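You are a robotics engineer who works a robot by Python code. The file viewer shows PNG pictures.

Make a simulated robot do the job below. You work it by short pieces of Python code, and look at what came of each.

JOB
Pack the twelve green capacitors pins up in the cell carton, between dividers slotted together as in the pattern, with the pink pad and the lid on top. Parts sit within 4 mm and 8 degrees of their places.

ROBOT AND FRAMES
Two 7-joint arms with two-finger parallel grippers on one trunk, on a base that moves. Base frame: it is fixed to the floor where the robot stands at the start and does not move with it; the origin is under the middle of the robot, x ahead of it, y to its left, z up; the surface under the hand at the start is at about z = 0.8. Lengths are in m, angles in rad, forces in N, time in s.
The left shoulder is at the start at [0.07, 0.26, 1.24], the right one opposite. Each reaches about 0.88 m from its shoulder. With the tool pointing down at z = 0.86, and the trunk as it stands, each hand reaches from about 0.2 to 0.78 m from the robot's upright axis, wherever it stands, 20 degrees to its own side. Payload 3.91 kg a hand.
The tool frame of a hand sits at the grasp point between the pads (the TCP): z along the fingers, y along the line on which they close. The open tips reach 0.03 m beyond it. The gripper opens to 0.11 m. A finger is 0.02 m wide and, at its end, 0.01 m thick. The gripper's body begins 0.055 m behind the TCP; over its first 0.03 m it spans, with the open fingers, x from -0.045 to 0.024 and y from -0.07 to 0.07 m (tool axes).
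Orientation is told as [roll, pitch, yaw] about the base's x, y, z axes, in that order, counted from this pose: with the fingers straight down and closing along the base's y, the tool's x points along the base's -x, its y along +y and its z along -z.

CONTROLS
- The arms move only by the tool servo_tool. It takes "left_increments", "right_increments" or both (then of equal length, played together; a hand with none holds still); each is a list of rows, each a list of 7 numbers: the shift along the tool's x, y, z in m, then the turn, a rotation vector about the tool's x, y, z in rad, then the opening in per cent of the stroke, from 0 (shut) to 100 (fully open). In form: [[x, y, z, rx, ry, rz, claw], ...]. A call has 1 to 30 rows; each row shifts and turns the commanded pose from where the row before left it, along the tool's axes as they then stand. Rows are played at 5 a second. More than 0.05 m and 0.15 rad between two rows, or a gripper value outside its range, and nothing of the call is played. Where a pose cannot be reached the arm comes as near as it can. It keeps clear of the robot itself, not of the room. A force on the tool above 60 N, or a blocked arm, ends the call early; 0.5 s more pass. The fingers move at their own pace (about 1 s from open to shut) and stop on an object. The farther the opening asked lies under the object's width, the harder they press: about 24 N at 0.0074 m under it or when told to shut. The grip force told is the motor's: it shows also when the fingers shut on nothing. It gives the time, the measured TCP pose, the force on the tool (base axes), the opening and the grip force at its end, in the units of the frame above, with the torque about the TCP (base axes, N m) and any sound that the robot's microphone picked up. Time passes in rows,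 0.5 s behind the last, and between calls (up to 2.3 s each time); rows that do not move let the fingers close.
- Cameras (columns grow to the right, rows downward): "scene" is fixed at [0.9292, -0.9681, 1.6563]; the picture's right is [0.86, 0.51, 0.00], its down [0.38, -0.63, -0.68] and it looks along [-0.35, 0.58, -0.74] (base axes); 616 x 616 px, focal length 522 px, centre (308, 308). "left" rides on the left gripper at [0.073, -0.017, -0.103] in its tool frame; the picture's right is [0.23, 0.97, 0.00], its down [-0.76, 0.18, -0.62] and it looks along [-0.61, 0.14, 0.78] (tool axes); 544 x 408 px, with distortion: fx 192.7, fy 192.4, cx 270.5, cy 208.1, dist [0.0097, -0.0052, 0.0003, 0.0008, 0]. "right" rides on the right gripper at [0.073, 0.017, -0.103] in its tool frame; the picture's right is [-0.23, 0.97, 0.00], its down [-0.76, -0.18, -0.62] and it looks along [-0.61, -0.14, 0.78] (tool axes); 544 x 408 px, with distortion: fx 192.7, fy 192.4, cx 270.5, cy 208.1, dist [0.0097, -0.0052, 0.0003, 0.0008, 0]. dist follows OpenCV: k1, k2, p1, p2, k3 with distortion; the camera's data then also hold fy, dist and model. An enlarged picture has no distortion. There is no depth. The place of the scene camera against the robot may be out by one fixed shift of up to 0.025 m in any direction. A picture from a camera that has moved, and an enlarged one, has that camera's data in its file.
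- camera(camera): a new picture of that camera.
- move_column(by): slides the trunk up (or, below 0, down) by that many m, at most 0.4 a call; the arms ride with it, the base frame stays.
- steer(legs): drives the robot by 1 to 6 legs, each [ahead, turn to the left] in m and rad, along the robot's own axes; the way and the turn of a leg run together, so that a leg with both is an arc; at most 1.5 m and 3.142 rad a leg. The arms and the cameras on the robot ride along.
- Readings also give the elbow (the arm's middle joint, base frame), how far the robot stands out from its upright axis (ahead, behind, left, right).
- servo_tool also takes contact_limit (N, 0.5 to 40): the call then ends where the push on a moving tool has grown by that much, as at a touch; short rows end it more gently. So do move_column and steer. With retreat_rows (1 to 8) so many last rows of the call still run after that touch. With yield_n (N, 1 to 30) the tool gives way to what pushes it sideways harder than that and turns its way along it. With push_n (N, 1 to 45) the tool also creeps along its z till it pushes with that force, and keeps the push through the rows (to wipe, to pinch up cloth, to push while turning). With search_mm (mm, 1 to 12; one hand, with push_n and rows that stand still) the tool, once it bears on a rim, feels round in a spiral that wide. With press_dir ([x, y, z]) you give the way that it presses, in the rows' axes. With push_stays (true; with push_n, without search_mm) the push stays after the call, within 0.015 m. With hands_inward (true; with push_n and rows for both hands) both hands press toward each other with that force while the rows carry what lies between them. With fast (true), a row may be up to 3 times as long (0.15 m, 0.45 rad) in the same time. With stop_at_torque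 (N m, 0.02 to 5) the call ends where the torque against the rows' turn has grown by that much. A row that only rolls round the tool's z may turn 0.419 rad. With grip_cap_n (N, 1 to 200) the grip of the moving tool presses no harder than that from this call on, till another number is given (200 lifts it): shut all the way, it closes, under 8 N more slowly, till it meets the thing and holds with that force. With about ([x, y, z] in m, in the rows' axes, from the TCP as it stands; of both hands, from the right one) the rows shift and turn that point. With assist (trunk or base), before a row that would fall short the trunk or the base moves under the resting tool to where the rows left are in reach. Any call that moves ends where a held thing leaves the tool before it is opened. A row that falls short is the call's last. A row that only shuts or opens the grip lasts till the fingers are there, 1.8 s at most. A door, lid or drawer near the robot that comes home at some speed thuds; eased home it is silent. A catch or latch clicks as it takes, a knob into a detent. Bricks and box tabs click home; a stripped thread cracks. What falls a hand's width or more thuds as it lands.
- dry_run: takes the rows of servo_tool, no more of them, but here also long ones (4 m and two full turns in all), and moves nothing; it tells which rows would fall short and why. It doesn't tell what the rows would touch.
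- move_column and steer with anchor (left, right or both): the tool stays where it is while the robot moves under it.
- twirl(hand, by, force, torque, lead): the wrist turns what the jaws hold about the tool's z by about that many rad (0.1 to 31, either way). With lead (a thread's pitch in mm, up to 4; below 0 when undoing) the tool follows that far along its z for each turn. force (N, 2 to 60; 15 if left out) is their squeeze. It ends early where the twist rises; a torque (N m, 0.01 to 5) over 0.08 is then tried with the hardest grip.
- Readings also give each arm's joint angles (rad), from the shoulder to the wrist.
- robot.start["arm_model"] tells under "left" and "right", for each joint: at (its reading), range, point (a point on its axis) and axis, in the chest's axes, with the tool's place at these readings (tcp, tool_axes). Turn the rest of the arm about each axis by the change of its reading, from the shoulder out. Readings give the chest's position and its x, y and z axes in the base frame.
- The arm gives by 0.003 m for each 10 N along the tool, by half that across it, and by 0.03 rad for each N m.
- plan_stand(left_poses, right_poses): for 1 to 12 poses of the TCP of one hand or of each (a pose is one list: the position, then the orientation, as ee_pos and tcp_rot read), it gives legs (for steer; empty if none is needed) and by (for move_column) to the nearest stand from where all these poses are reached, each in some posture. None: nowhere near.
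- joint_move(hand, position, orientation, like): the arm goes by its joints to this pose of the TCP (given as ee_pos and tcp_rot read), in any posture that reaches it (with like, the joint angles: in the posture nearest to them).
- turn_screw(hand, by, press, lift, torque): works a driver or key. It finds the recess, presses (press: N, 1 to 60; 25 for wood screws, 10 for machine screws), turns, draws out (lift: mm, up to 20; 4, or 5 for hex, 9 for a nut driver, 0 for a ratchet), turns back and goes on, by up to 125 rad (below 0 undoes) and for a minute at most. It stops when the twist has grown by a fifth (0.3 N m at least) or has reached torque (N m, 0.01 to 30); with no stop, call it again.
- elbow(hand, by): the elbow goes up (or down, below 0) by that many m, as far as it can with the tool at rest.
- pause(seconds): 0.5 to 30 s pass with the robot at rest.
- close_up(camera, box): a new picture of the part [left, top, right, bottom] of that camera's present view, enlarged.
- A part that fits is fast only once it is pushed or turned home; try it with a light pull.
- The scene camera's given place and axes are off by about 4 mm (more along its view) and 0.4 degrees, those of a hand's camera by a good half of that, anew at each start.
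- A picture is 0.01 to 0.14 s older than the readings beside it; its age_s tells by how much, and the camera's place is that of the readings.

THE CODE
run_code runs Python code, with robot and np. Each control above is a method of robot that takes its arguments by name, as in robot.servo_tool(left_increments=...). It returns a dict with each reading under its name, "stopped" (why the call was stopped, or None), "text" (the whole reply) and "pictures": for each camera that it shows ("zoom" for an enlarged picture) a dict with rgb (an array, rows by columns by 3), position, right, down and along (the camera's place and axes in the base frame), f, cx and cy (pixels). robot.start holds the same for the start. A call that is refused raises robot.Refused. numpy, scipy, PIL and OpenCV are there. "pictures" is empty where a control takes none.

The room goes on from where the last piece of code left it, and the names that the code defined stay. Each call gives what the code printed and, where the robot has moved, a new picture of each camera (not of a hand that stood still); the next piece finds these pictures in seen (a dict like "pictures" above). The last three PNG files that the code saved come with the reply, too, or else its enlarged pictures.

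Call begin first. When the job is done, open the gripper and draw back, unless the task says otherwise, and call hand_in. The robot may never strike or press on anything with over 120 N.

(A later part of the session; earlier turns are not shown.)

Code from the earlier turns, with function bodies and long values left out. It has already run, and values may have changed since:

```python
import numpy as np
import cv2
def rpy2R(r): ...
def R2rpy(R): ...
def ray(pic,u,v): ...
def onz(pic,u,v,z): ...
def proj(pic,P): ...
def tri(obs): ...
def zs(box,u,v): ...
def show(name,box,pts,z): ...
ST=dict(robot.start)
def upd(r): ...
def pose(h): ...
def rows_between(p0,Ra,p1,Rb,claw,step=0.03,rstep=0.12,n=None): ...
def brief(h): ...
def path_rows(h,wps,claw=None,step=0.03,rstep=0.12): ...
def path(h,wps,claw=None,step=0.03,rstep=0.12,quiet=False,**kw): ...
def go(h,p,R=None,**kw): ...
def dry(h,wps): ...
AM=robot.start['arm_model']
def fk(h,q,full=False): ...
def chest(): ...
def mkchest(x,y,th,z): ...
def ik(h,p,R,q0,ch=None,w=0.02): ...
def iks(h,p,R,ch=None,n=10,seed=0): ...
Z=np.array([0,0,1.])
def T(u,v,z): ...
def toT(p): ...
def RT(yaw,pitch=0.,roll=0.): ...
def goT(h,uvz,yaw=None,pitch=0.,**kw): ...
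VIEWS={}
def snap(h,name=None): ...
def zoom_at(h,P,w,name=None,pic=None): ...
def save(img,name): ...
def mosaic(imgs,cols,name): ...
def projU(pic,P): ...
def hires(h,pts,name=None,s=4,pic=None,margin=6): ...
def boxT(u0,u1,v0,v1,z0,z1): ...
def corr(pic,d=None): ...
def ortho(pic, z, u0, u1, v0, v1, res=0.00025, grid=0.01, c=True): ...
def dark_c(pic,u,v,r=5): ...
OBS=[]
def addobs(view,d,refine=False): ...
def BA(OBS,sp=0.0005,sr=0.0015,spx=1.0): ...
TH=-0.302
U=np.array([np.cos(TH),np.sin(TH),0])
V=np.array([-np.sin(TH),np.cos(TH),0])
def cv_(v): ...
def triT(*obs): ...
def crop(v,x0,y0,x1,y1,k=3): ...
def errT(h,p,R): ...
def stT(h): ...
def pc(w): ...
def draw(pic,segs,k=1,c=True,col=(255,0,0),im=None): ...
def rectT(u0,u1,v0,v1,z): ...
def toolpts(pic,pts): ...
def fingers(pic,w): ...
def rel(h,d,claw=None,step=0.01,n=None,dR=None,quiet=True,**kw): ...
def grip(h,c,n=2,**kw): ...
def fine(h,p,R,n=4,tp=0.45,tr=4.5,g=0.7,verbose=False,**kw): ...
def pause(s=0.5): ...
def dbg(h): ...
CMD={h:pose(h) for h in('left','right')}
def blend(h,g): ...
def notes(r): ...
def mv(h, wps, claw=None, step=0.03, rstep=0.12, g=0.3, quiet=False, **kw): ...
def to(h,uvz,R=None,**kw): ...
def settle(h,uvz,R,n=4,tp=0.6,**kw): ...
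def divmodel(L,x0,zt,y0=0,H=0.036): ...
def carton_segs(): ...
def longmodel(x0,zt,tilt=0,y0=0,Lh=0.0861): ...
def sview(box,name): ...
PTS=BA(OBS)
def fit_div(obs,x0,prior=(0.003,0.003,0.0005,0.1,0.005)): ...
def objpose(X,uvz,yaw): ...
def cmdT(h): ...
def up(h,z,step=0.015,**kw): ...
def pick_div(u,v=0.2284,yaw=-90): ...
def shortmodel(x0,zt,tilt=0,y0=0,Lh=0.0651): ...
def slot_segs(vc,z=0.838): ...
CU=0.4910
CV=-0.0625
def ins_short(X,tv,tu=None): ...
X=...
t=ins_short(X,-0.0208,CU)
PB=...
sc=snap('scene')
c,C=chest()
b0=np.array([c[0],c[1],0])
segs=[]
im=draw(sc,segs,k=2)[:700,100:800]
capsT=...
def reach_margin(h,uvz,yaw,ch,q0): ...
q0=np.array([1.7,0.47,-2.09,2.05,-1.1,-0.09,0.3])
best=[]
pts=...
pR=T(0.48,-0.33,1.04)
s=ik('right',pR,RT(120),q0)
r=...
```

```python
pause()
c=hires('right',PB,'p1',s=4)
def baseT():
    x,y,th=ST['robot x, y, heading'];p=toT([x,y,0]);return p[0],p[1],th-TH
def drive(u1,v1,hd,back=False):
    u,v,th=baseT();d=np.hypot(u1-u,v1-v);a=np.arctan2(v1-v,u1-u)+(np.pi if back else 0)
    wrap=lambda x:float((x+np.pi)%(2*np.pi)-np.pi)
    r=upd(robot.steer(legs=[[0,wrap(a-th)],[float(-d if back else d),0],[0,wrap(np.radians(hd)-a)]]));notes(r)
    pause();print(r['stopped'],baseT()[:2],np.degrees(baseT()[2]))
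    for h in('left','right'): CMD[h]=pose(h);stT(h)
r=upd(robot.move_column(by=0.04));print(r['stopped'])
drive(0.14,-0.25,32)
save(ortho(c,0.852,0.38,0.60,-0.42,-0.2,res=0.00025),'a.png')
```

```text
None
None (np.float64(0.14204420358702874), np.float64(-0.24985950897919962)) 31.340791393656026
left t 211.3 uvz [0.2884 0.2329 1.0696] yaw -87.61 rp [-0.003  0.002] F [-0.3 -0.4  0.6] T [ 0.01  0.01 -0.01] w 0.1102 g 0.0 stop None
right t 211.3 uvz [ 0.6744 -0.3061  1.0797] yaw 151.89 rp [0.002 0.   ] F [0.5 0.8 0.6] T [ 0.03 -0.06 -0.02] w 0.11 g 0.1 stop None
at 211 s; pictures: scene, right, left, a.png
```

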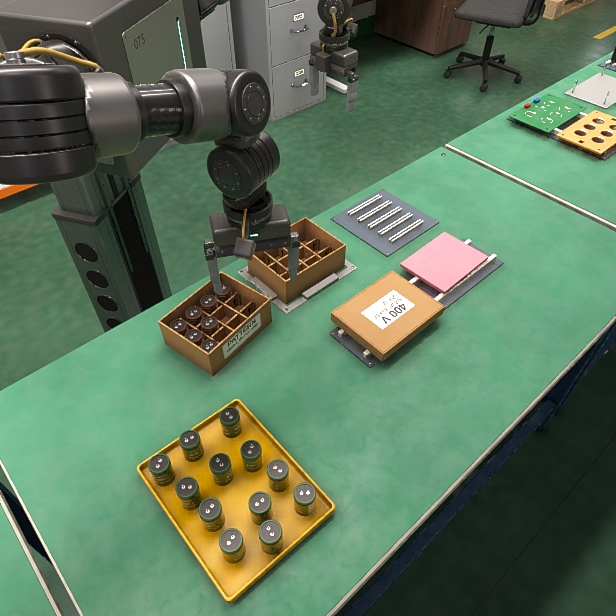

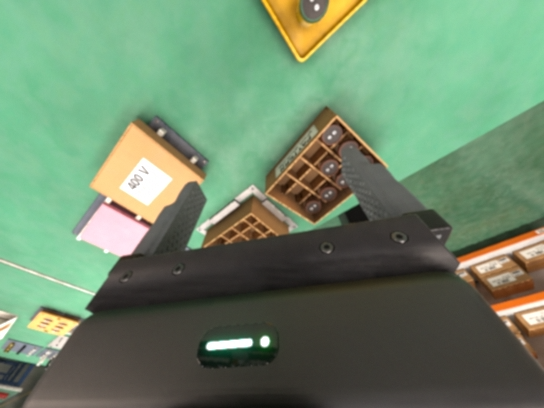

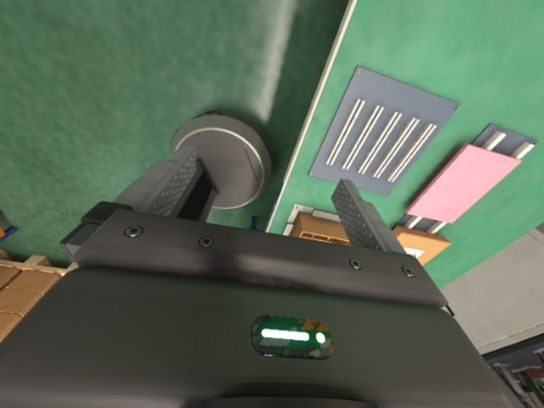

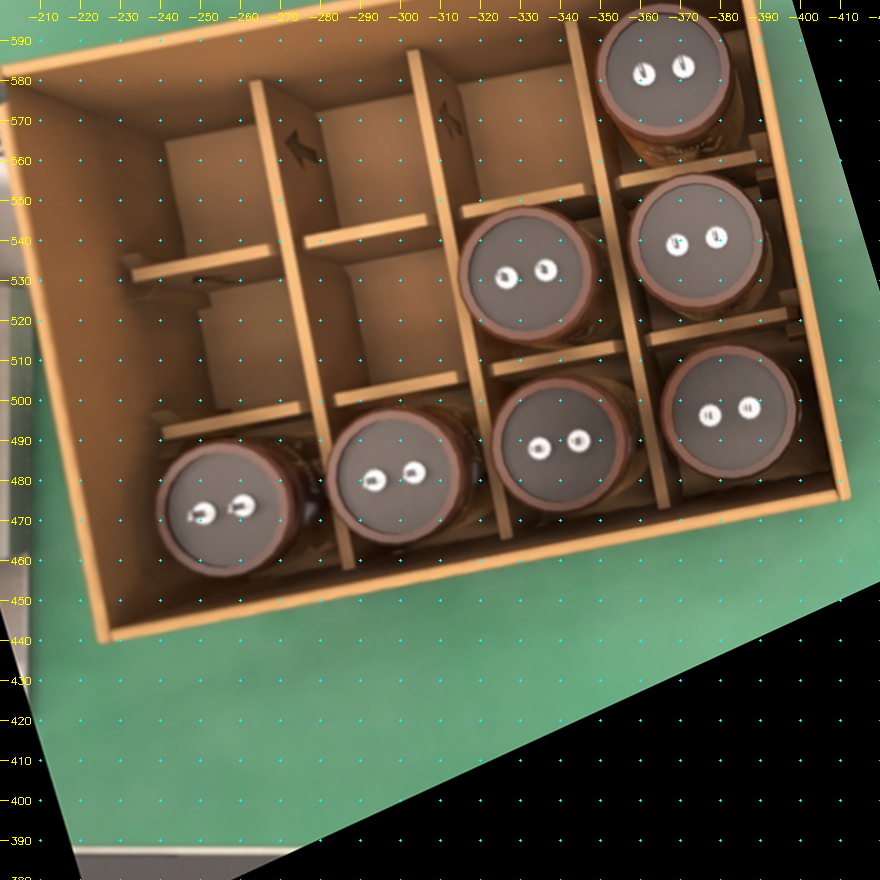

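```python
CTB2=boxT(0.40,0.582,-0.172,0.05,0.8,0.83)
mv('right',[((0.50,-0.07,0.99),RT(160))],step=0.04);pause();print(ST['right_joint angles'])
a=hires('right',CTB2,'e1',s=3)
mv('right',[((0.49,-0.07,0.99),RT(90))],step=0.04);pause();print(ST['right_joint angles'])
b=hires('right',CTB2,'e2',s=3)
mv('right',[((0.49,-0.07,0.99),RT(180)),((0.49,-0.06,0.99),RT(270))],step=0.04);pause();print(ST['right_joint angles'])
c=hires('right',CTB2,'e3',s=3)
def mark(pic,names):
    im=pic['rgb'].copy()
    for k in names:
        u,v=proj(corr(pic),PTS[k])[0];cv2.circle(im,(int(round(u)),int(round(v))),14,(255,0,0),1)
    return im
N=['Cfl','Cfr','Cnl','Cnr','Rnr','Rfr']
save(mark(a,N),'a.png');save(mark(b,N),'b.png');save(mark(c,N),'c.png')
```

```text
right t 213.6 uvz [ 0.5008 -0.0708  0.9901] yaw 159.68 rp [ 0.004 -0.002] F [0.1 0.3 0.3] T [ 0.04 -0.03 -0.02] w 0.11 g 0.1 stop None
[1.817, 0.03, -1.96, 2.028, -1.122, 0.063, 1.295]
right t 216.7 uvz [ 0.4894 -0.0693  0.9903] yaw 90.07 rp [0.004 0.   ] F [ 0.1 -1.6  0.3] T [ 0.03 -0.02 -0.02] w 0.11 g 0.0 stop None
[1.751, 0.03, -1.894, 2.03, -1.204, 0.026, 2.522]
right t 223.2 uvz [ 0.4893 -0.0603  0.9907] yaw -90.01 rp [0. 0.] F [ 0.2  1.4 -0.2] T [ 0.03  0.04 -0.02] w 0.11 g 0.0 stop None
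[1.887, -0.045, -2.065, 2.014, -0.984, 0.082, -0.588]
at 224 s; pictures: scene, right, a.png, b.png, c.png
```

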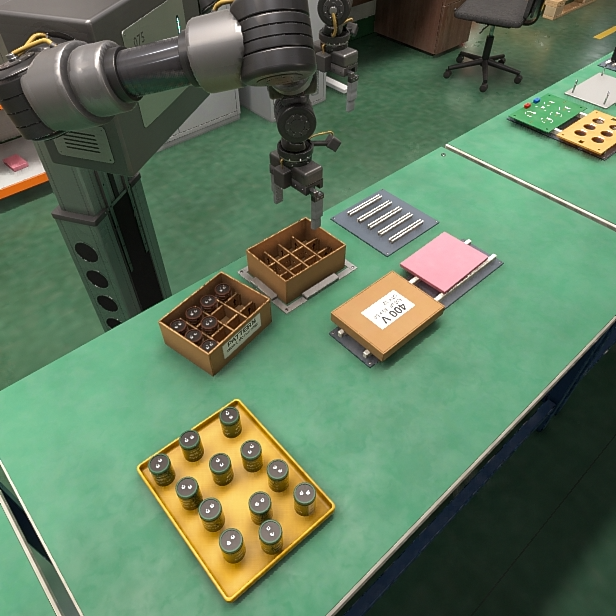

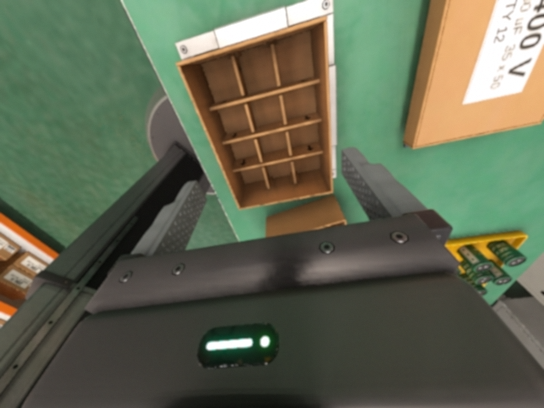

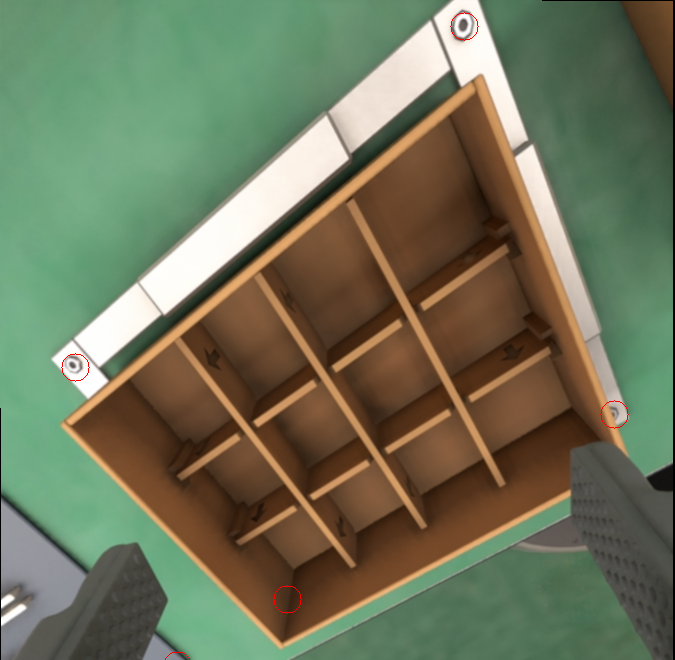

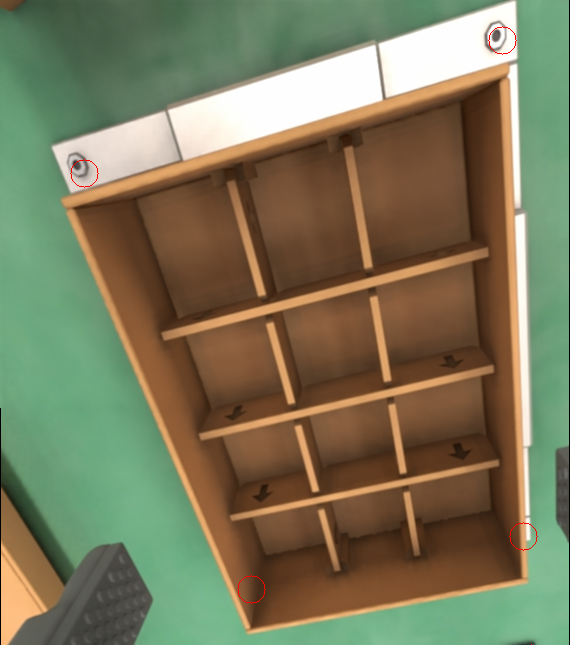

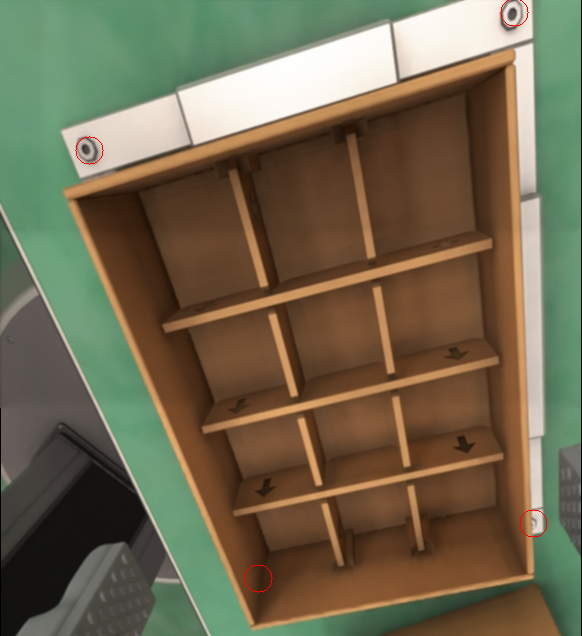

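```python
addobs('e1',dict(Cfr=(463,25),Cfl=(74,365)),1);addobs('e1',dict(Lfr=(482,74),Lfl=(61,424),Lnl=(282,648),A3f=(351,200),A2f=(257,274),A1f=(177,339),A3n=(502,486),A2n=(424,528),A1n=(353,567)))
addobs('e2',dict(Cnr=(496,35),Cfr=(77,164)),1);addobs('e2',dict(Lnr=(508,64),Lfr=(62,199),Lfl=(248,631),Lnl=(527,582),A3f=(163,336),A3n=(489,252),A2f=(200,437),A2n=(494,369),A1f=(231,518),A1n=(499,463)))
addobs('e3',dict(Cnl=(86,149),Cfl=(512,14)),1);addobs('e3',dict(Lnl=(64,190),Lfl=(514,49),Lnr=(252,629),Lfr=(534,579),A1n=(164,328),A1f=(492,243),A2n=(203,430),A2f=(498,360),A3n=(234,513),A3f=(503,457)))
PTS=BA(OBS,sp=0.0007)
TRB=boxT(0.70,0.96,-0.59,-0.39,0.8,0.86)
mv('right',[((0.6,-0.25,1.0),RT(230)),((0.80,-0.49,0.99),RT(180))],step=0.04);pause();print(ST['right_joint angles'])
a=hires('right',TRB,'t1',s=4)
save(ortho(a,0.853,0.69,0.97,-0.60,-0.38,res=0.00025),'a.png')
```

```text
left [ 0.6416 -0.2652 -0.5997 -3.4611  2.1294  1.1007] +- [0.7777 1.2859 1.4669 2.0996 2.2369 2.0552]
right [ 1.4105  0.3394  0.3025  0.0162  1.8686 -2.3481] +- [0.7471 1.332  1.5188 2.6215 2.3722 2.201 ]
scene [ 0.8089  9.0432 11.4635  5.019   3.8171 -1.8318] +- [3.4198 4.6262 3.5088 3.6059 2.8153 2.4816]
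rms px 0.40543513070289394 view dev [0.5116 0.7112 0.6847 0.8528 1.3422 1.2552]
A1f [ 0.5547 -0.0211  0.8378] [0.5 0.5 2.2]
A1n [ 0.4248 -0.0204  0.8381] [0.5 0.5 2.2]
A2f [ 0.5545 -0.0626  0.8377] [0.5 0.5 2.2]
A2n [ 0.4245 -0.0625  0.8382] [0.6 0.5 2.2]
A3f [ 0.5538 -0.105   0.838 ] [0.5 0.5 2.2]
A3n [ 0.4237 -0.1045  0.8377] [0.6 0.5 2.2]
Cfl [0.5724 0.0402 0.8034] [0.4 0.4 2. ]
Cfr [ 0.5726 -0.1645  0.8033] [0.5 0.6 2.1]
Cnl [0.4102 0.0403 0.8041] [0.5 0.4 2.1]
Cnr [ 0.41   -0.1647  0.8026] [0.6 0.6 2.1]
Kfl [0.5592 0.028  0.8695] [0.5 0.5 2. ]
Kfr [ 0.5604 -0.1511  0.8696] [0.5 0.7 2. ]
Knl [0.4224 0.0278 0.8694] [0.4 0.5 2. ]
Knr [ 0.4224 -0.1516  0.8687] [0.6 0.6 2. ]
Lfl [0.5582 0.0271 0.8678] [0.5 0.5 2.1]
Lfr [ 0.5582 -0.1526  0.8697] [0.5 0.6 2.1]
Lnl [0.4207 0.0265 0.869 ] [0.5 0.6 2.1]
Lnr [ 0.4212 -0.1528  0.8688] [0.6 0.6 2.2]
Rfl [0.5949 0.3215 0.8058] [0.8 0.8 2.1]
Rfr [0.5943 0.1353 0.8055] [0.5 0.5 2. ]
Rnl [0.4088 0.3221 0.8047] [0.7 0.8 2.3]
Rnr [0.4083 0.1353 0.805 ] [0.5 0.5 2. ]
right t 227.2 uvz [ 0.8003 -0.4908  0.9904] yaw 179.97 rp [0.    0.002] F [-1.2 -0.2 -0.5] T [-0.03 -0.01  0.02] w 0.11 g 0.1 stop None
[2.004, 1.213, -2.292, 1.719, -1.237, 0.098, -0.552]
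at 228 s; pictures: scene, right, a.png
```

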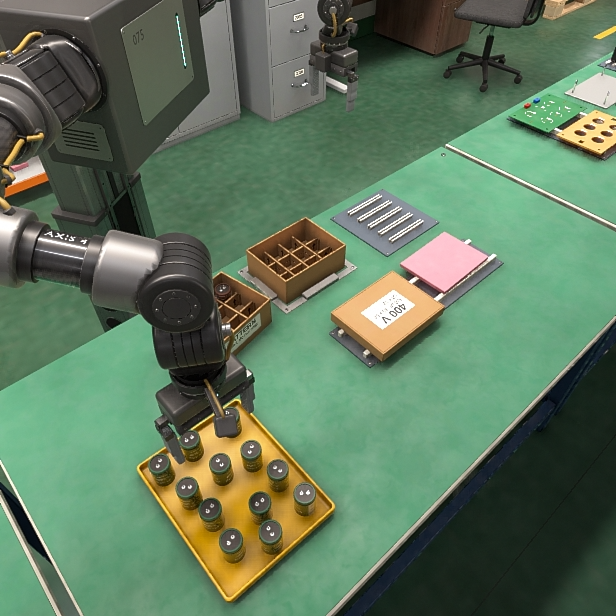

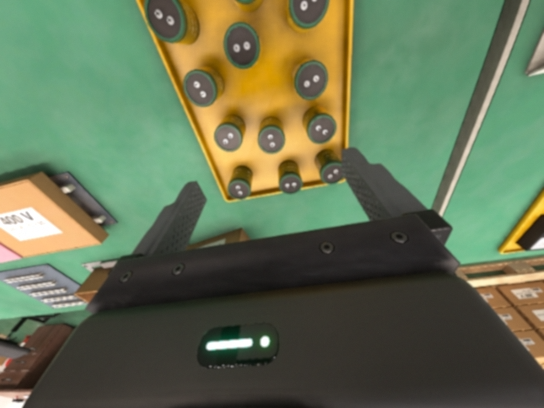

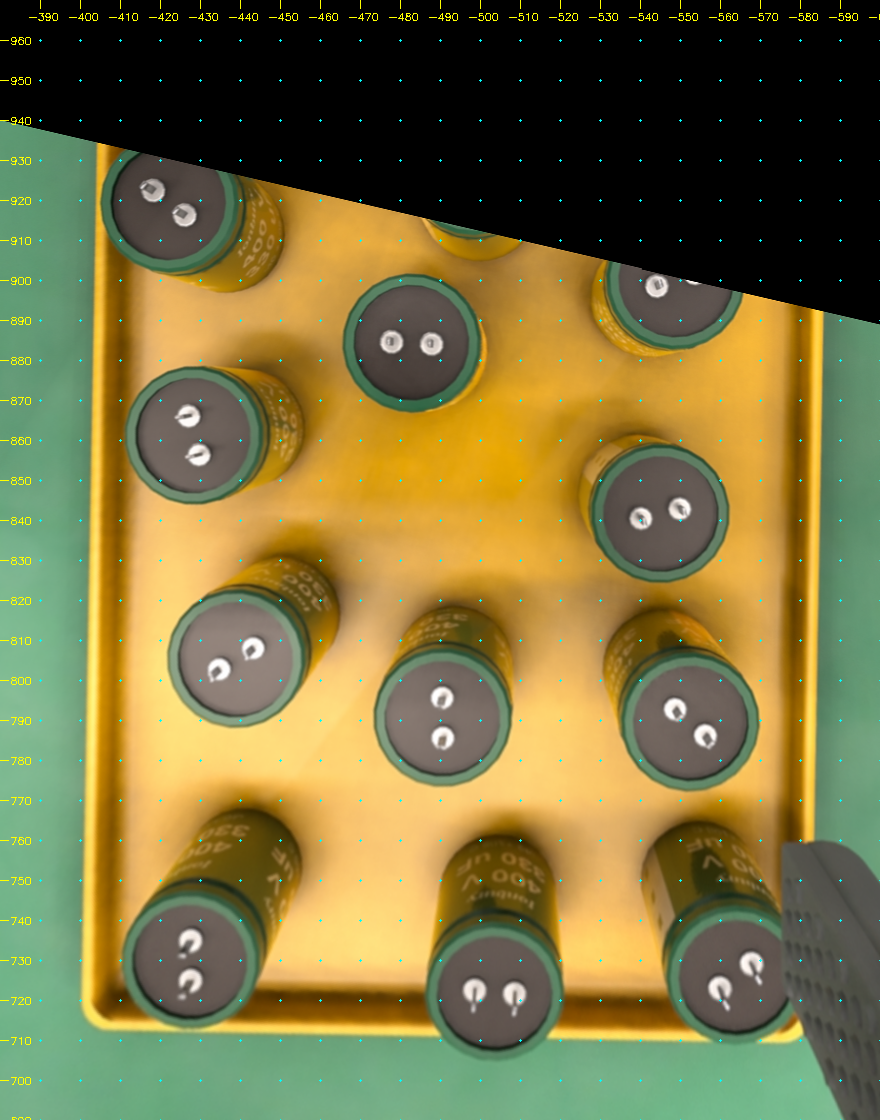

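```python
mv('right',[((0.84,-0.49,1.02),RT(90))],step=0.04);pause();print(ST['right_joint angles'])
b=hires('right',TRB,'t2',s=4)
mv('right',[((0.78,-0.48,1.0),RT(0))],step=0.04);pause();print(ST['right_joint angles'])
c=hires('right',TRB,'t3',s=4)
save(ortho(b,0.853,0.69,0.97,-0.60,-0.38,res=0.0003),'a.png')
save(ortho(c,0.853,0.69,0.97,-0.60,-0.38,res=0.0003),'b.png')
```

```text
right t 230.9 uvz [ 0.8411 -0.4881  1.0191] yaw 90.07 rp [ 0.    -0.003] F [-0.6  0.  -0.7] T [-0.01 -0.01  0.  ] w 0.11 g 0.1 stop None
[1.953, 1.159, -2.154, 1.527, -1.346, 0.161, 0.89]
right t 234.5 uvz [ 0.7801 -0.4792  0.9997] yaw -0.17 rp [-0.003 -0.002] F [0.5 0.4 0.2] T [ 0.02  0.02 -0.02] w 0.11 g 0.0 stop None
[1.876, 1.264, -2.04, 1.813, -1.377, 0.044, 2.655]
at 235 s; pictures: scene, right, a.png, b.png
```

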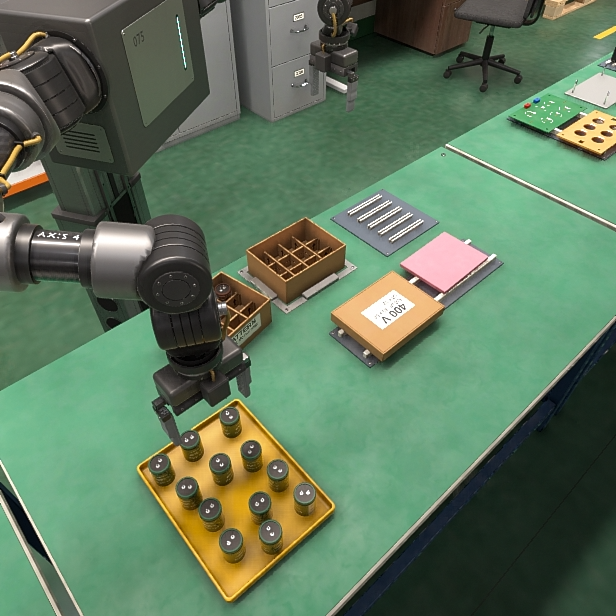

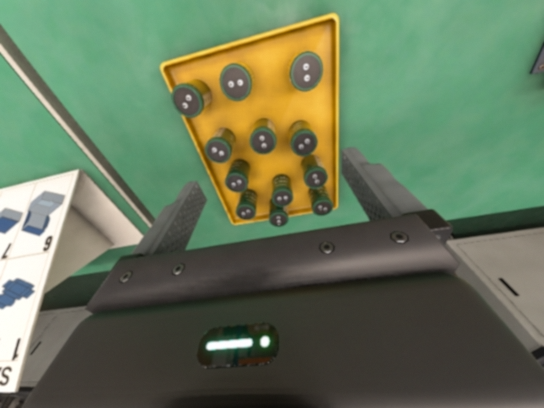

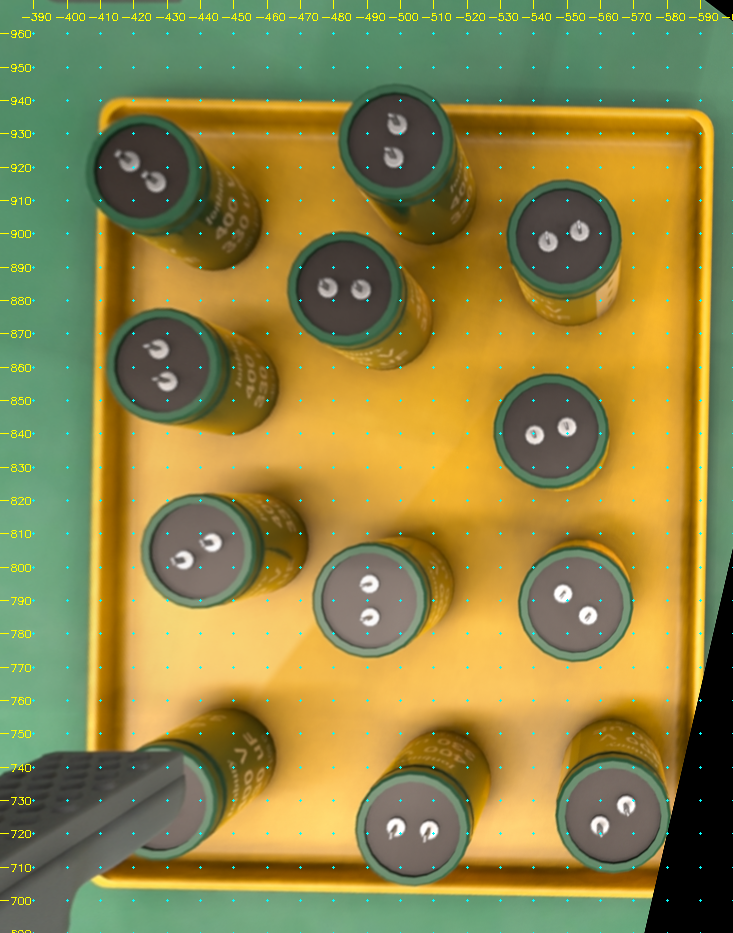

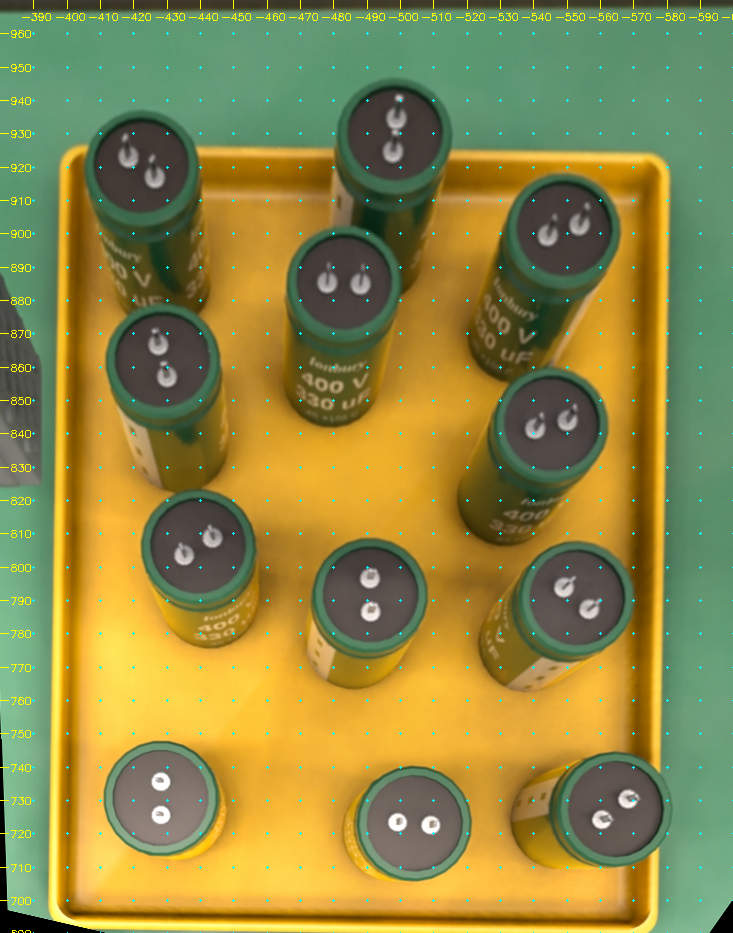

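```python
def find_cap(pic,u,v,z,rad=0.006):
    res=0.0002;h=0.024
    im=ortho(pic,z,u-h,u+h,v-h,v+h,res=res,grid=0).astype(np.float32)
    g=im.min(2);n=g.shape[0]
    yy,xx=np.mgrid[-18:19,-18:19];rr=np.hypot(xx,yy)*res
    k=((rr<0.0026)&(rr>0.0012)).astype(np.float32);k/=k.sum();k2=((rr>0.003)&(rr<0.0036)).astype(np.float32);k-=k2/k2.sum()
    s=cv2.filter2D(g,-1,k);best=(-1e9,)
    Y,Xx=np.mgrid[:n,:n];m=np.hypot(Y-n/2,Xx-n/2)*res<rad
    for a in np.radians(np.arange(0,180,1.5)):
        dx,dy=-np.sin(a)*0.005/res,-np.cos(a)*0.005/res
        s1=cv2.warpAffine(s,np.float32([[1,0,dx],[0,1,dy]]),(n,n));s2=cv2.warpAffine(s,np.float32([[1,0,-dx],[0,1,-dy]]),(n,n))
        t=np.where(m,s1+s2+np.minimum(s1,s2),-1e9);i=np.unravel_index(t.argmax(),t.shape)
        if t[i]>best[0]: best=(t[i],u+h-i[0]*res,v+h-i[1]*res,np.degrees(a))
    return best
CAPS=[]
for i,c0 in enumerate(capsT):
    obs=[];an=[]
    for vn in['t1','t2','t3']:
        sc_,u,v,a=find_cap(VIEWS[vn],c0[0]-0.001,c0[1]-0.002,0.853)
        if sc_>120:
            px=proj(corr(VIEWS[vn]),T(u,v,0.853))[0];obs.append((corr(VIEWS[vn]),*px));an.append(a)
    p,e=tri(obs);a=np.degrees(np.angle(np.exp(2j*np.radians(an)).sum()))/2%180
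    CAPS.append([*toT(p),a]);print(i,toT(p),e,np.round(an,1))
CAPS=np.array(CAPS)
def unwrap(pics,u,v,ztop,a0,others):
    ang=np.radians(a0+np.arange(0,360,1.0));zz=ztop-np.arange(0.002,0.049,0.0006)
    nrm=np.cos(ang)[:,None]*U+np.sin(ang)[:,None]*V
    P=T(u,v,0)+0.0175*nrm[None]+zz[:,None,None]*Z
    out=np.zeros(P.shape,np.float32);best=np.zeros(P.shape[:2])+0.08
    for pic in pics:
        pic=corr(pic);d=pic['position']-P;dist=np.linalg.norm(d,axis=2);w=(d*nrm[None]).sum(2)/dist
        for o in others:
            t=np.clip((ztop-P[...,2])/d[...,2],0,1)[...,None];A=P[...,:2];B=(t*d)[...,:2];c=T(o[0],o[1],0)[:2]
            s=np.clip(((c-A)*B).sum(2)/np.maximum((B*B).sum(2),1e-9),0,1)[...,None]
            w=np.where(np.linalg.norm(A+s*B-c,axis=2)<0.0178,0,w)
        uv=proj(pic,P.reshape(-1,3)).reshape(*P.shape[:2],2).astype(np.float32)
        H,W=pic['rgb'].shape[:2];w=np.where((uv[...,0]>0)&(uv[...,0]<W)&(uv[...,1]>0)&(uv[...,1]<H),w,0)
        im=cv2.remap(pic['rgb'],uv[...,0],uv[...,1],cv2.INTER_LINEAR);m=w>best;out[m]=im[m];best[m]=w[m]
    return np.clip(out*1.5,0,255).astype(np.uint8)
mv('right',[((0.80,-0.49,1.0),RT(120)),((0.82,-0.44,1.0),RT(200)),((0.82,-0.44,1.0),RT(270))],step=0.04);pause();print(ST['right_joint angles'])
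d=hires('right',TRB,'t4',s=4)
mv('right',[((0.70,-0.25,1.0),RT(230))],step=0.04);pause()
sT=hires('scene',TRB,'st',s=5)
ims=[]
for i,c in enumerate(CAPS):
    im=unwrap([VIEWS[k] for k in['t1','t2','t3','t4','st']],c[0],c[1],0.852,c[3],[o for j,o in enumerate(CAPS) if j!=i]).copy()
    cv2.putText(im,str(i),(2,14),0,0.5,(255,0,0),2);ims.append(np.pad(im,((0,6),(0,8),(0,0))))
mosaic(ims,2,'a.png')
```

```text
0 [ 0.7305 -0.4281  0.854 ] [0.0002, 0.0002] [0. 0.]
1 [ 0.7227 -0.5038  0.8545] [0.0005, 0.0007, 0.0003] [85.5 85.5 85.5]
2 [ 0.727  -0.5636  0.855 ] [0.0005, 0.0008, 0.0003] [127.5 127.5 127.5]
3 [ 0.8054 -0.4394  0.8541] [0.0004, 0.0007, 0.0003] [121.5 121.5 121.5]
4 [ 0.7907 -0.4908  0.8547] [0.0004, 0.0007, 0.0004] [0. 0. 0.]
5 [ 0.861  -0.4287  0.8535] [0.0005, 0.0007, 0.0003] [15. 15. 15.]
6 [ 0.7896 -0.5524  0.8547] [0.0003, 0.0007, 0.0004] [49.5 49.5 49.5]
7 [ 0.919  -0.4225  0.8531] [0.0004, 0.0007, 0.0004] [52.5 52.5 52.5]
8 [ 0.8414 -0.545   0.8541] [0.0004, 0.0007, 0.0004] [103.5 103.5 105. ]
9 [ 0.8839 -0.483   0.8538] [0.0004, 0.0008, 0.0004] [87. 87. 87.]
10 [ 0.9275 -0.4985  0.8545] [0.0007, 0.0007] [174.  175.5]
11 [ 0.8982 -0.5486  0.8557] [0.0004, 0.0006, 0.0008] [ 85.5 108.  108. ]
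right t 244.2 uvz [ 0.8199 -0.4402  0.9988] yaw -89.73 rp [ 0.003 -0.002] F [-0.  -0.2  1.2] T [-0.01 -0.03 -0.01] w 0.11 g 0.1 stop None
[1.951, 1.079, -2.243, 1.656, -1.223, 0.143, -2.053]
right t 246.6 uvz [ 0.6986 -0.2515  0.9992] yaw -130.12 rp [-0.005 -0.002] F [-0.9 -0.2 -0.7] T [ 0.04  0.01 -0.01] w 0.11 g 0.0 stop None
at 247 s; pictures: scene, right, a.png
```

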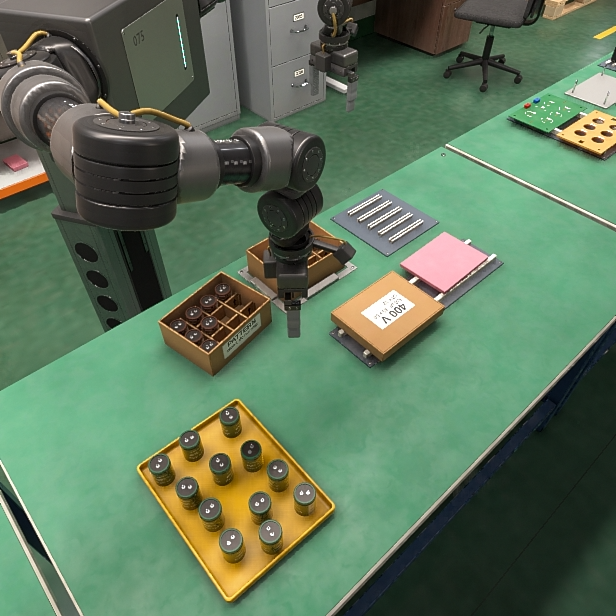

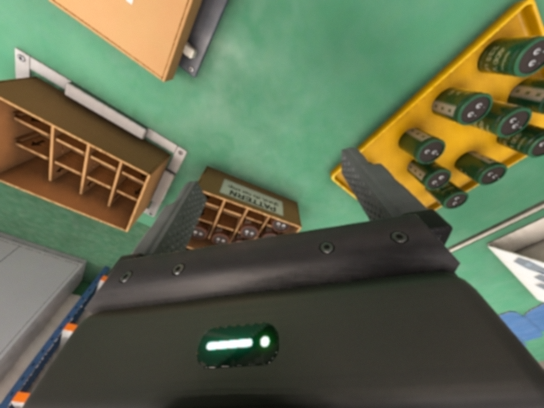

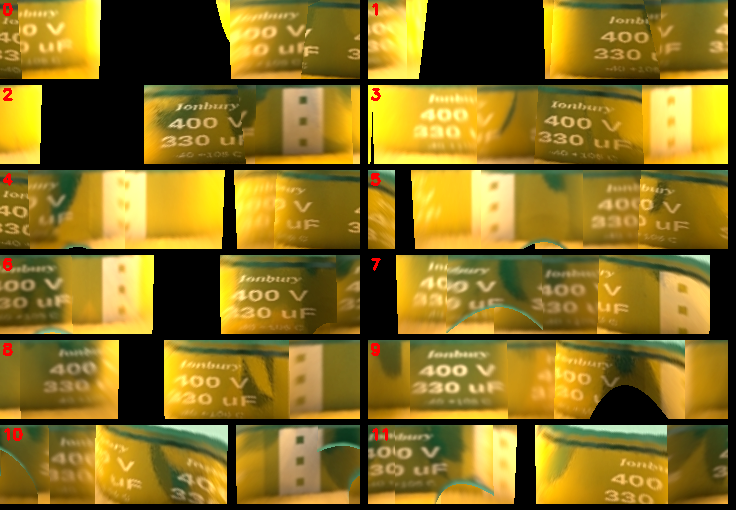

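```python
def toolview(pic,tool,plane,off,a0,a1,z0,z1,res=0.0002):
    pic=corr(pic);p,R=tool
    aa=np.arange(a0,a1,res);zz=np.arange(z0,z1,res)
    ax,nx=(R[:,1],R[:,0]) if plane=='yz' else (R[:,0],R[:,1])
    P=p+off*nx+aa[None,:,None]*ax+zz[:,None,None]*R[:,2]
    uv=proj(pic,P.reshape(-1,3)).reshape(len(zz),len(aa),2).astype(np.float32)
    im=np.clip(cv2.remap(pic['rgb'],uv[...,0],uv[...,1],cv2.INTER_CUBIC)*1.4,0,255).astype(np.uint8)
    for a in np.arange(np.ceil(a0/0.005)*0.005,a1,0.005):
        x=int(round((a-a0)/res))
        if round(a*1000)%10==0: cv2.putText(im,'%d'%round(a*1000),(x-8,12),0,0.35,(255,255,0),1)
        for z in np.arange(np.ceil(z0/0.005)*0.005,z1,0.005):
            y=int(round((z-z0)/res));cv2.circle(im,(x,y),1,(255,0,0),-1)
            if round(z*1000)%10==0: cv2.putText(im,'%d'%round(z*1000),(2,y+4),0,0.35,(255,255,0),1)
    return im
to('right',(0.72,-0.30,0.93),RT(235),claw=pc(0.035));pause()
tl=pose('right');pts=[tl[0]+tl[1]@np.array([x,y,z]) for x in(-0.03,0.03) for y in(-0.05,0.05) for z in(-0.06,0.035)]
f1=hires('scene',pts,s=6)
s=1 if (corr(f1)['position']-tl[0])@tl[1][:,1]>0 else -1
i1=toolview(f1,tl,'xz',s*0.0275,-0.03,0.03,-0.07,0.04)
to('right',(0.72,-0.30,0.93),RT(145));pause()
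tl=pose('right');f2=hires('scene',pts+[tl[0]+tl[1]@np.array([0,y,0.035]) for y in(-0.05,0.05)],s=6)
s=1 if (corr(f2)['position']-tl[0])@tl[1][:,0]>0 else -1
i2=toolview(f2,tl,'yz',s*0.01,-0.05,0.05,-0.07,0.04)
mosaic([i1,i2],2,'a.png')
f3=hires('right',[tl[0]+tl[1]@np.array([x,y,z]) for x in(-0.015,0.015) for y in(-0.04,0.04) for z in(-0.03,0.032)],s=5)
save(toolview(f3,tl,'yz',0.01,-0.05,0.05,-0.04,0.04,res=0.00013),'b.png')
```

```text
right t 248.4 uvz [ 0.7206 -0.3003  0.931 ] yaw -125.13 rp [ 0.001 -0.003] F [-0.1  0.3 -0.4] T [-0.01  0.02 -0.02] w 0.0349 g 0.1 stop None
right t 252.2 uvz [ 0.721  -0.3009  0.9297] yaw 144.96 rp [0.003 0.003] F [-0.5  0.5 -0.3] T [-0.03 -0.02  0.02] w 0.0349 g 0.1 stop None
at 253 s; pictures: scene, right, a.png, b.png
```

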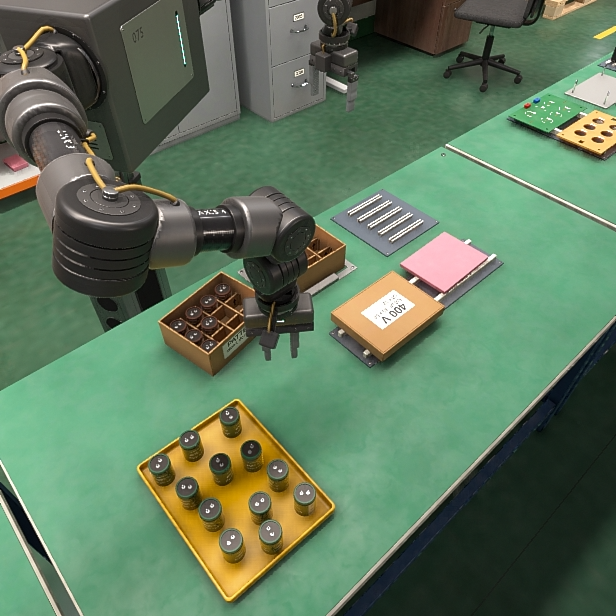

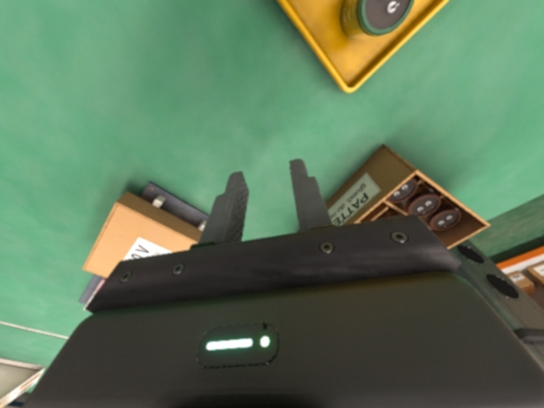

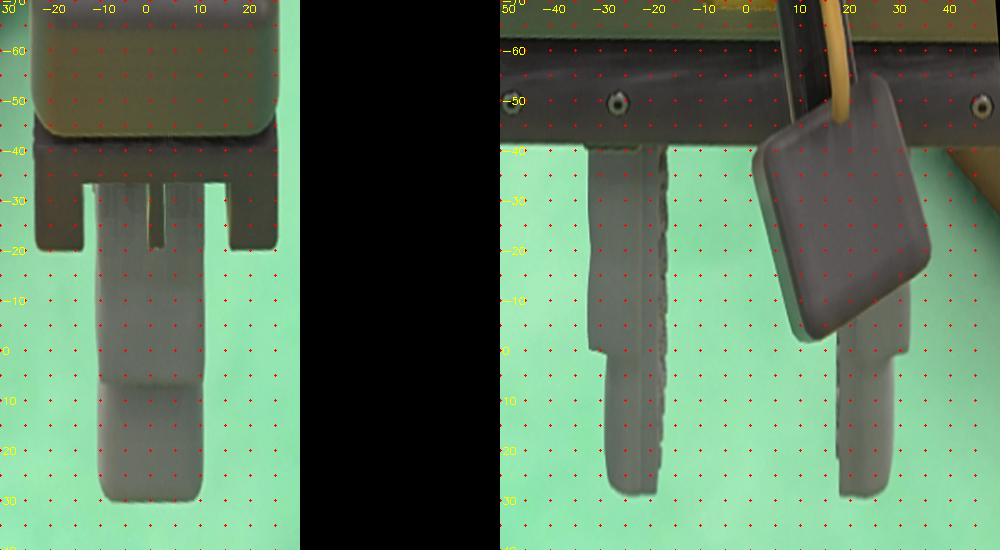

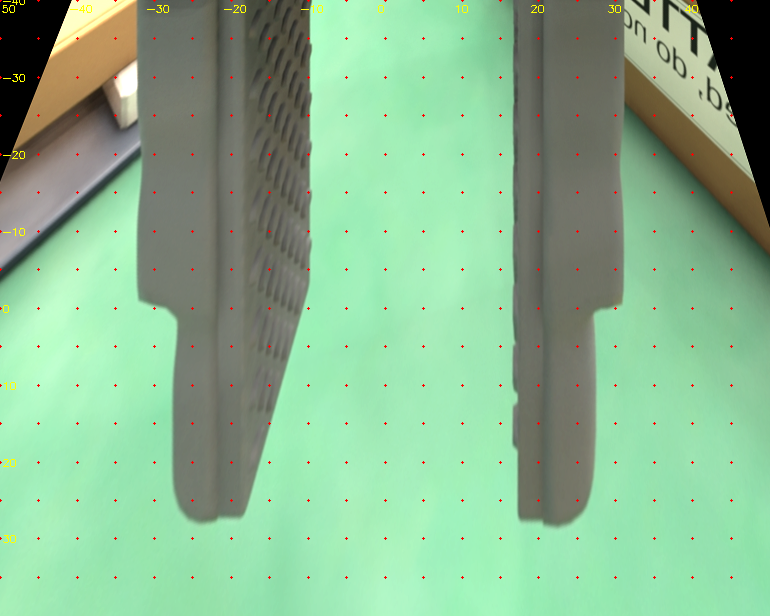

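```python
CU,CV=0.4894,-0.0628
sc_,u,v,a=find_cap(VIEWS['t2'],0.899,-0.549,0.854);sc2,u2,v2,a2=find_cap(VIEWS['t3'],0.899,-0.549,0.854);print(u,v,a,u2,v2,a2)
CAPS[11]=[(u+u2)/2,(v+v2)/2,0.854,108]
typA=[2,3,7,8,9,10]
PHI=np.array([(c[3]+(305 if i in typA else 125))%360 for i,c in enumerate(CAPS)])
DEL=(35-PHI+180)%360-180;print(DEL)
def clear(i,yaw,rem):
    a=np.radians(yaw);ex=np.array([np.cos(a),np.sin(a)]);ey=np.array([-np.sin(a),np.cos(a)]);m=0.012
    for j in rem:
        if j==i: continue
        d=CAPS[j,:2]-CAPS[i,:2];x,y=abs(d@ex),abs(d@ey)
        m=min(m,np.hypot(max(x-0.0105,0),max(y-0.033,0))-0.0175)
    return m
cells=[((0,21),[90,270,180,360],'floor'),((0,-21),[90,270],'floor'),((43,21),[180,360],'floor'),((-43,21),[180,360],'floor'),((0,64),[90,270],'floor'),((0,-64),[90,270],'floor'),((43,-21),[180,360],'nb'),((-43,-21),[180,360],'nb'),
((43,64),[135,180,225,270],'rim'),((-43,64),[135,180,225,270],'rim'),((43,-64),[135,180,225,270],'rim'),((-43,-64),[135,180,225,270],'rim')]
def plan(k,rem):
    if k==12: return []
    opts=[]
    for i in rem:
        for yp in cells[k][1]:
            if yp in(90,360): continue
            for dl in(DEL[i],DEL[i]+360,DEL[i]-360):
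                y0=yp-dl
                if 20<=y0<=295 and abs(dl)<=200:
                    c=clear(i,y0,rem)
                    if c>0.008: opts.append((-c+abs(dl)*1e-6,i,y0,yp,c))
    for o in sorted(opts):
        r=plan(k+1,[j for j in rem if j!=o[1]])
        if r is not None: return [(o[1],o[2],o[3],cells[k][0],cells[k][2],o[4])]+r
    return None
PLAN=plan(0,list(range(12)))
for p in PLAN: print(p)
```

```text
0.8988 -0.549 108.0 0.9 -0.5484 108.0
[ -90.     -175.5     -37.5     -31.5     -90.     -105.     -139.5      37.5     -13.9999    3.      -84.75    162.    ]
(8, np.float64(193.9999492188286), 180, (0, 21), 'floor', 0.012)
(7, np.float64(232.5), 270, (0, -21), 'floor', 0.012)
(0, np.float64(270.0), 180, (43, 21), 'floor', 0.012)
(4, np.float64(270.0), 180, (-43, 21), 'floor', 0.012)
(11, np.float64(108.0), 270, (0, 64), 'floor', 0.012)
(1, np.float64(85.5), 270, (0, -64), 'floor', 0.012)
(3, np.float64(211.5), 180, (43, -21), 'nb', 0.012)
(2, np.float64(217.5), 180, (-43, -21), 'nb', 0.012)
(9, np.float64(132.0), 135, (43, 64), 'rim', 0.012)
(10, np.float64(219.75), 135, (-43, 64), 'rim', 0.012)
(5, np.float64(240.0), 135, (43, -64), 'rim', 0.012)
(6, np.float64(274.5), 135, (-43, -64), 'rim', 0.012)
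at 253 s; pictures: none, as the robot has not moved
```

```python
YAW=145.
ZC=0.96
def travel(uv,yaw,z=ZC,step=0.035,**kw):
    global YAW
    c=cmdT('right');tgt=np.array([uv[0],uv[1],z]);n=int(max(1,np.ceil(abs(yaw-YAW)/90)))
    wps=[(tuple(c+(tgt-c)*(k+1)/n),RT(YAW+(yaw-YAW)*(k+1)/n)) for k in range(n)]
    r=mv('right',wps,step=step,rstep=0.14,quiet=True,**kw);YAW=yaw
    assert not r['bad']
    return r
def inhand(d,name=None):
    tl=pose('right');zt=0.0295-d
    pic=hires('right',[tl[0]+tl[1]@np.array([x,y,zt]) for x in(-0.025,0.028) for y in(-0.028,0.028)],s=5,margin=2)
    c=toT(tl[0]+tl[1]@np.array([0,0,zt]));s,u,v,a=find_cap(pic,c[0],c[1],c[2])
    q=tl[1].T@(T(u,v,c[2])-tl[0]);print('in hand xy mm',(q[:2]*1000).round(1),'pins',a,'score',round(float(s)))
    return q,a,pic
def pick_cap(i,yaw,d):
    u,v=CAPS[i,:2];zg=0.854-d+0.0295
    if cmdT('right')[2]<ZC-0.005: up('right',ZC,quiet=True)
    travel((u,v),yaw,claw=pc(0.046))
    r=to('right',(u,v,0.895),RT(yaw),step=0.02,quiet=True)
    settle('right',(u,v,0.895),RT(yaw),n=2,tp=1.0)
    r=to('right',(u,v,zg),RT(yaw),step=0.005,contact_limit=4,quiet=True);assert not r['bad']
    settle('right',(u,v,zg),RT(yaw),n=2,tp=1.0)
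    grip('right',0,n=3,grip_cap_n=16)
    assert 0.030<ST['right_width']<0.037
    dd=0.854-(pose('right')[0][2]-0.0295)
    r=up('right',zg+0.015,step=0.005,quiet=True);r=up('right',ZC,step=0.02);assert not r['bad']
    assert 0.030<ST['right_width']<0.037
    print('depth',round(dd*1000,1));return dd
i,y0,yp,cell,mode,_=PLAN[0]
dd=pick_cap(i,y0,0.009)
q,a,pic=inhand(dd)
save(pic['rgb'],'a.png')
tl=pose('right');f2=hires('scene',[tl[0]+np.array([x,y,z]) for x in(-0.04,0.04) for y in(-0.04,0.04) for z in(-0.08,0.02)],s=6);save(f2['rgb'],'b.png')
```

```text
settled err mm [-0.59  0.83  0.3 ] mrad [ 3.2 -0.2 -0.9]
settled err mm [-1.09 -0.9  -0.1 ] mrad [ 3.2 -0.2 -0.9]
right t 261.3 uvz [ 0.8408 -0.5459  0.8747] yaw -166.05 rp [-0.003  0.001] F [ 0.1 -0.5  0. ] T [-0.01  0.03  0.03] w 0.0339 g 13.6 stop None
right t 263.7 uvz [ 0.8415 -0.5447  0.9603] yaw -166.05 rp [-0.003  0.001] F [-0.3 -0.4 -1. ] T [-0.01 -0.   -0.01] w 0.0339 g 13.9 stop None
depth 8.8
in hand xy mm [1.1 1.3] pins 103.5 score 223
at 264 s; pictures: scene, right, a.png, b.png
```

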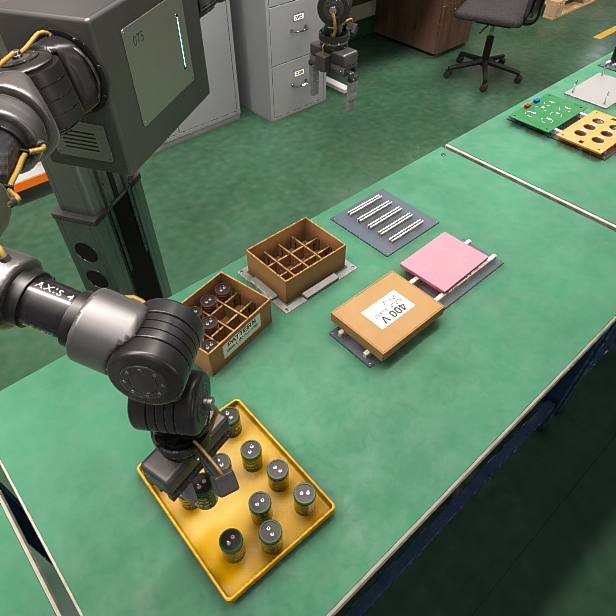

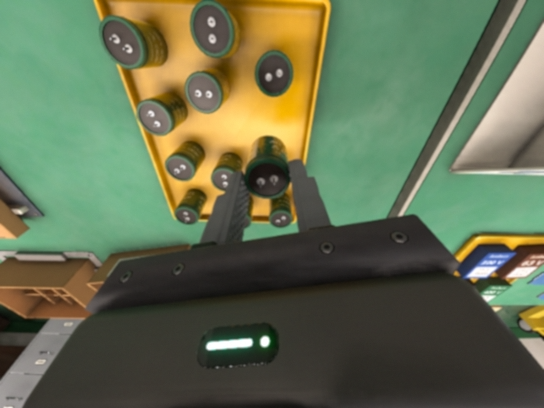

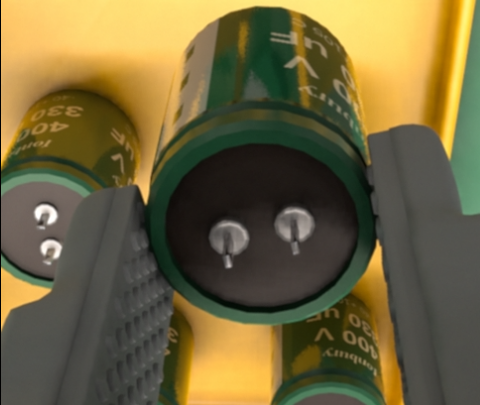

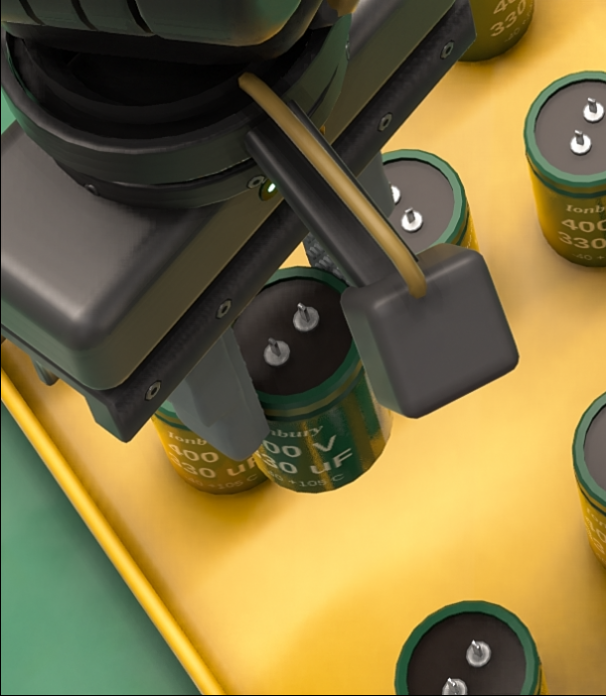

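```python
f3=hires('right',[tl[0]+tl[1]@np.array([x,y,z]) for x in(-0.015,0.025) for y in(-0.04,0.04) for z in(-0.01,0.07)],s=5)
i1=toolview(f3,tl,'yz',0.01,-0.04,0.04,-0.01,0.04,res=0.00013)
c=tl[0]+tl[1]@np.array([0.0008,0,0.0207])
circ=lambda c,r,R:[c+R@np.array([r*np.cos(t),r*np.sin(t),0]) for t in np.linspace(0,2*np.pi,60)]
i2=draw(f3,[circ(c,0.0175,tl[1]),circ(c+tl[1][:,2]*0.05,0.0175,tl[1])])
mosaic([i1,i2],2,'a.png')
```

```text
at 264 s; pictures: a.png
```

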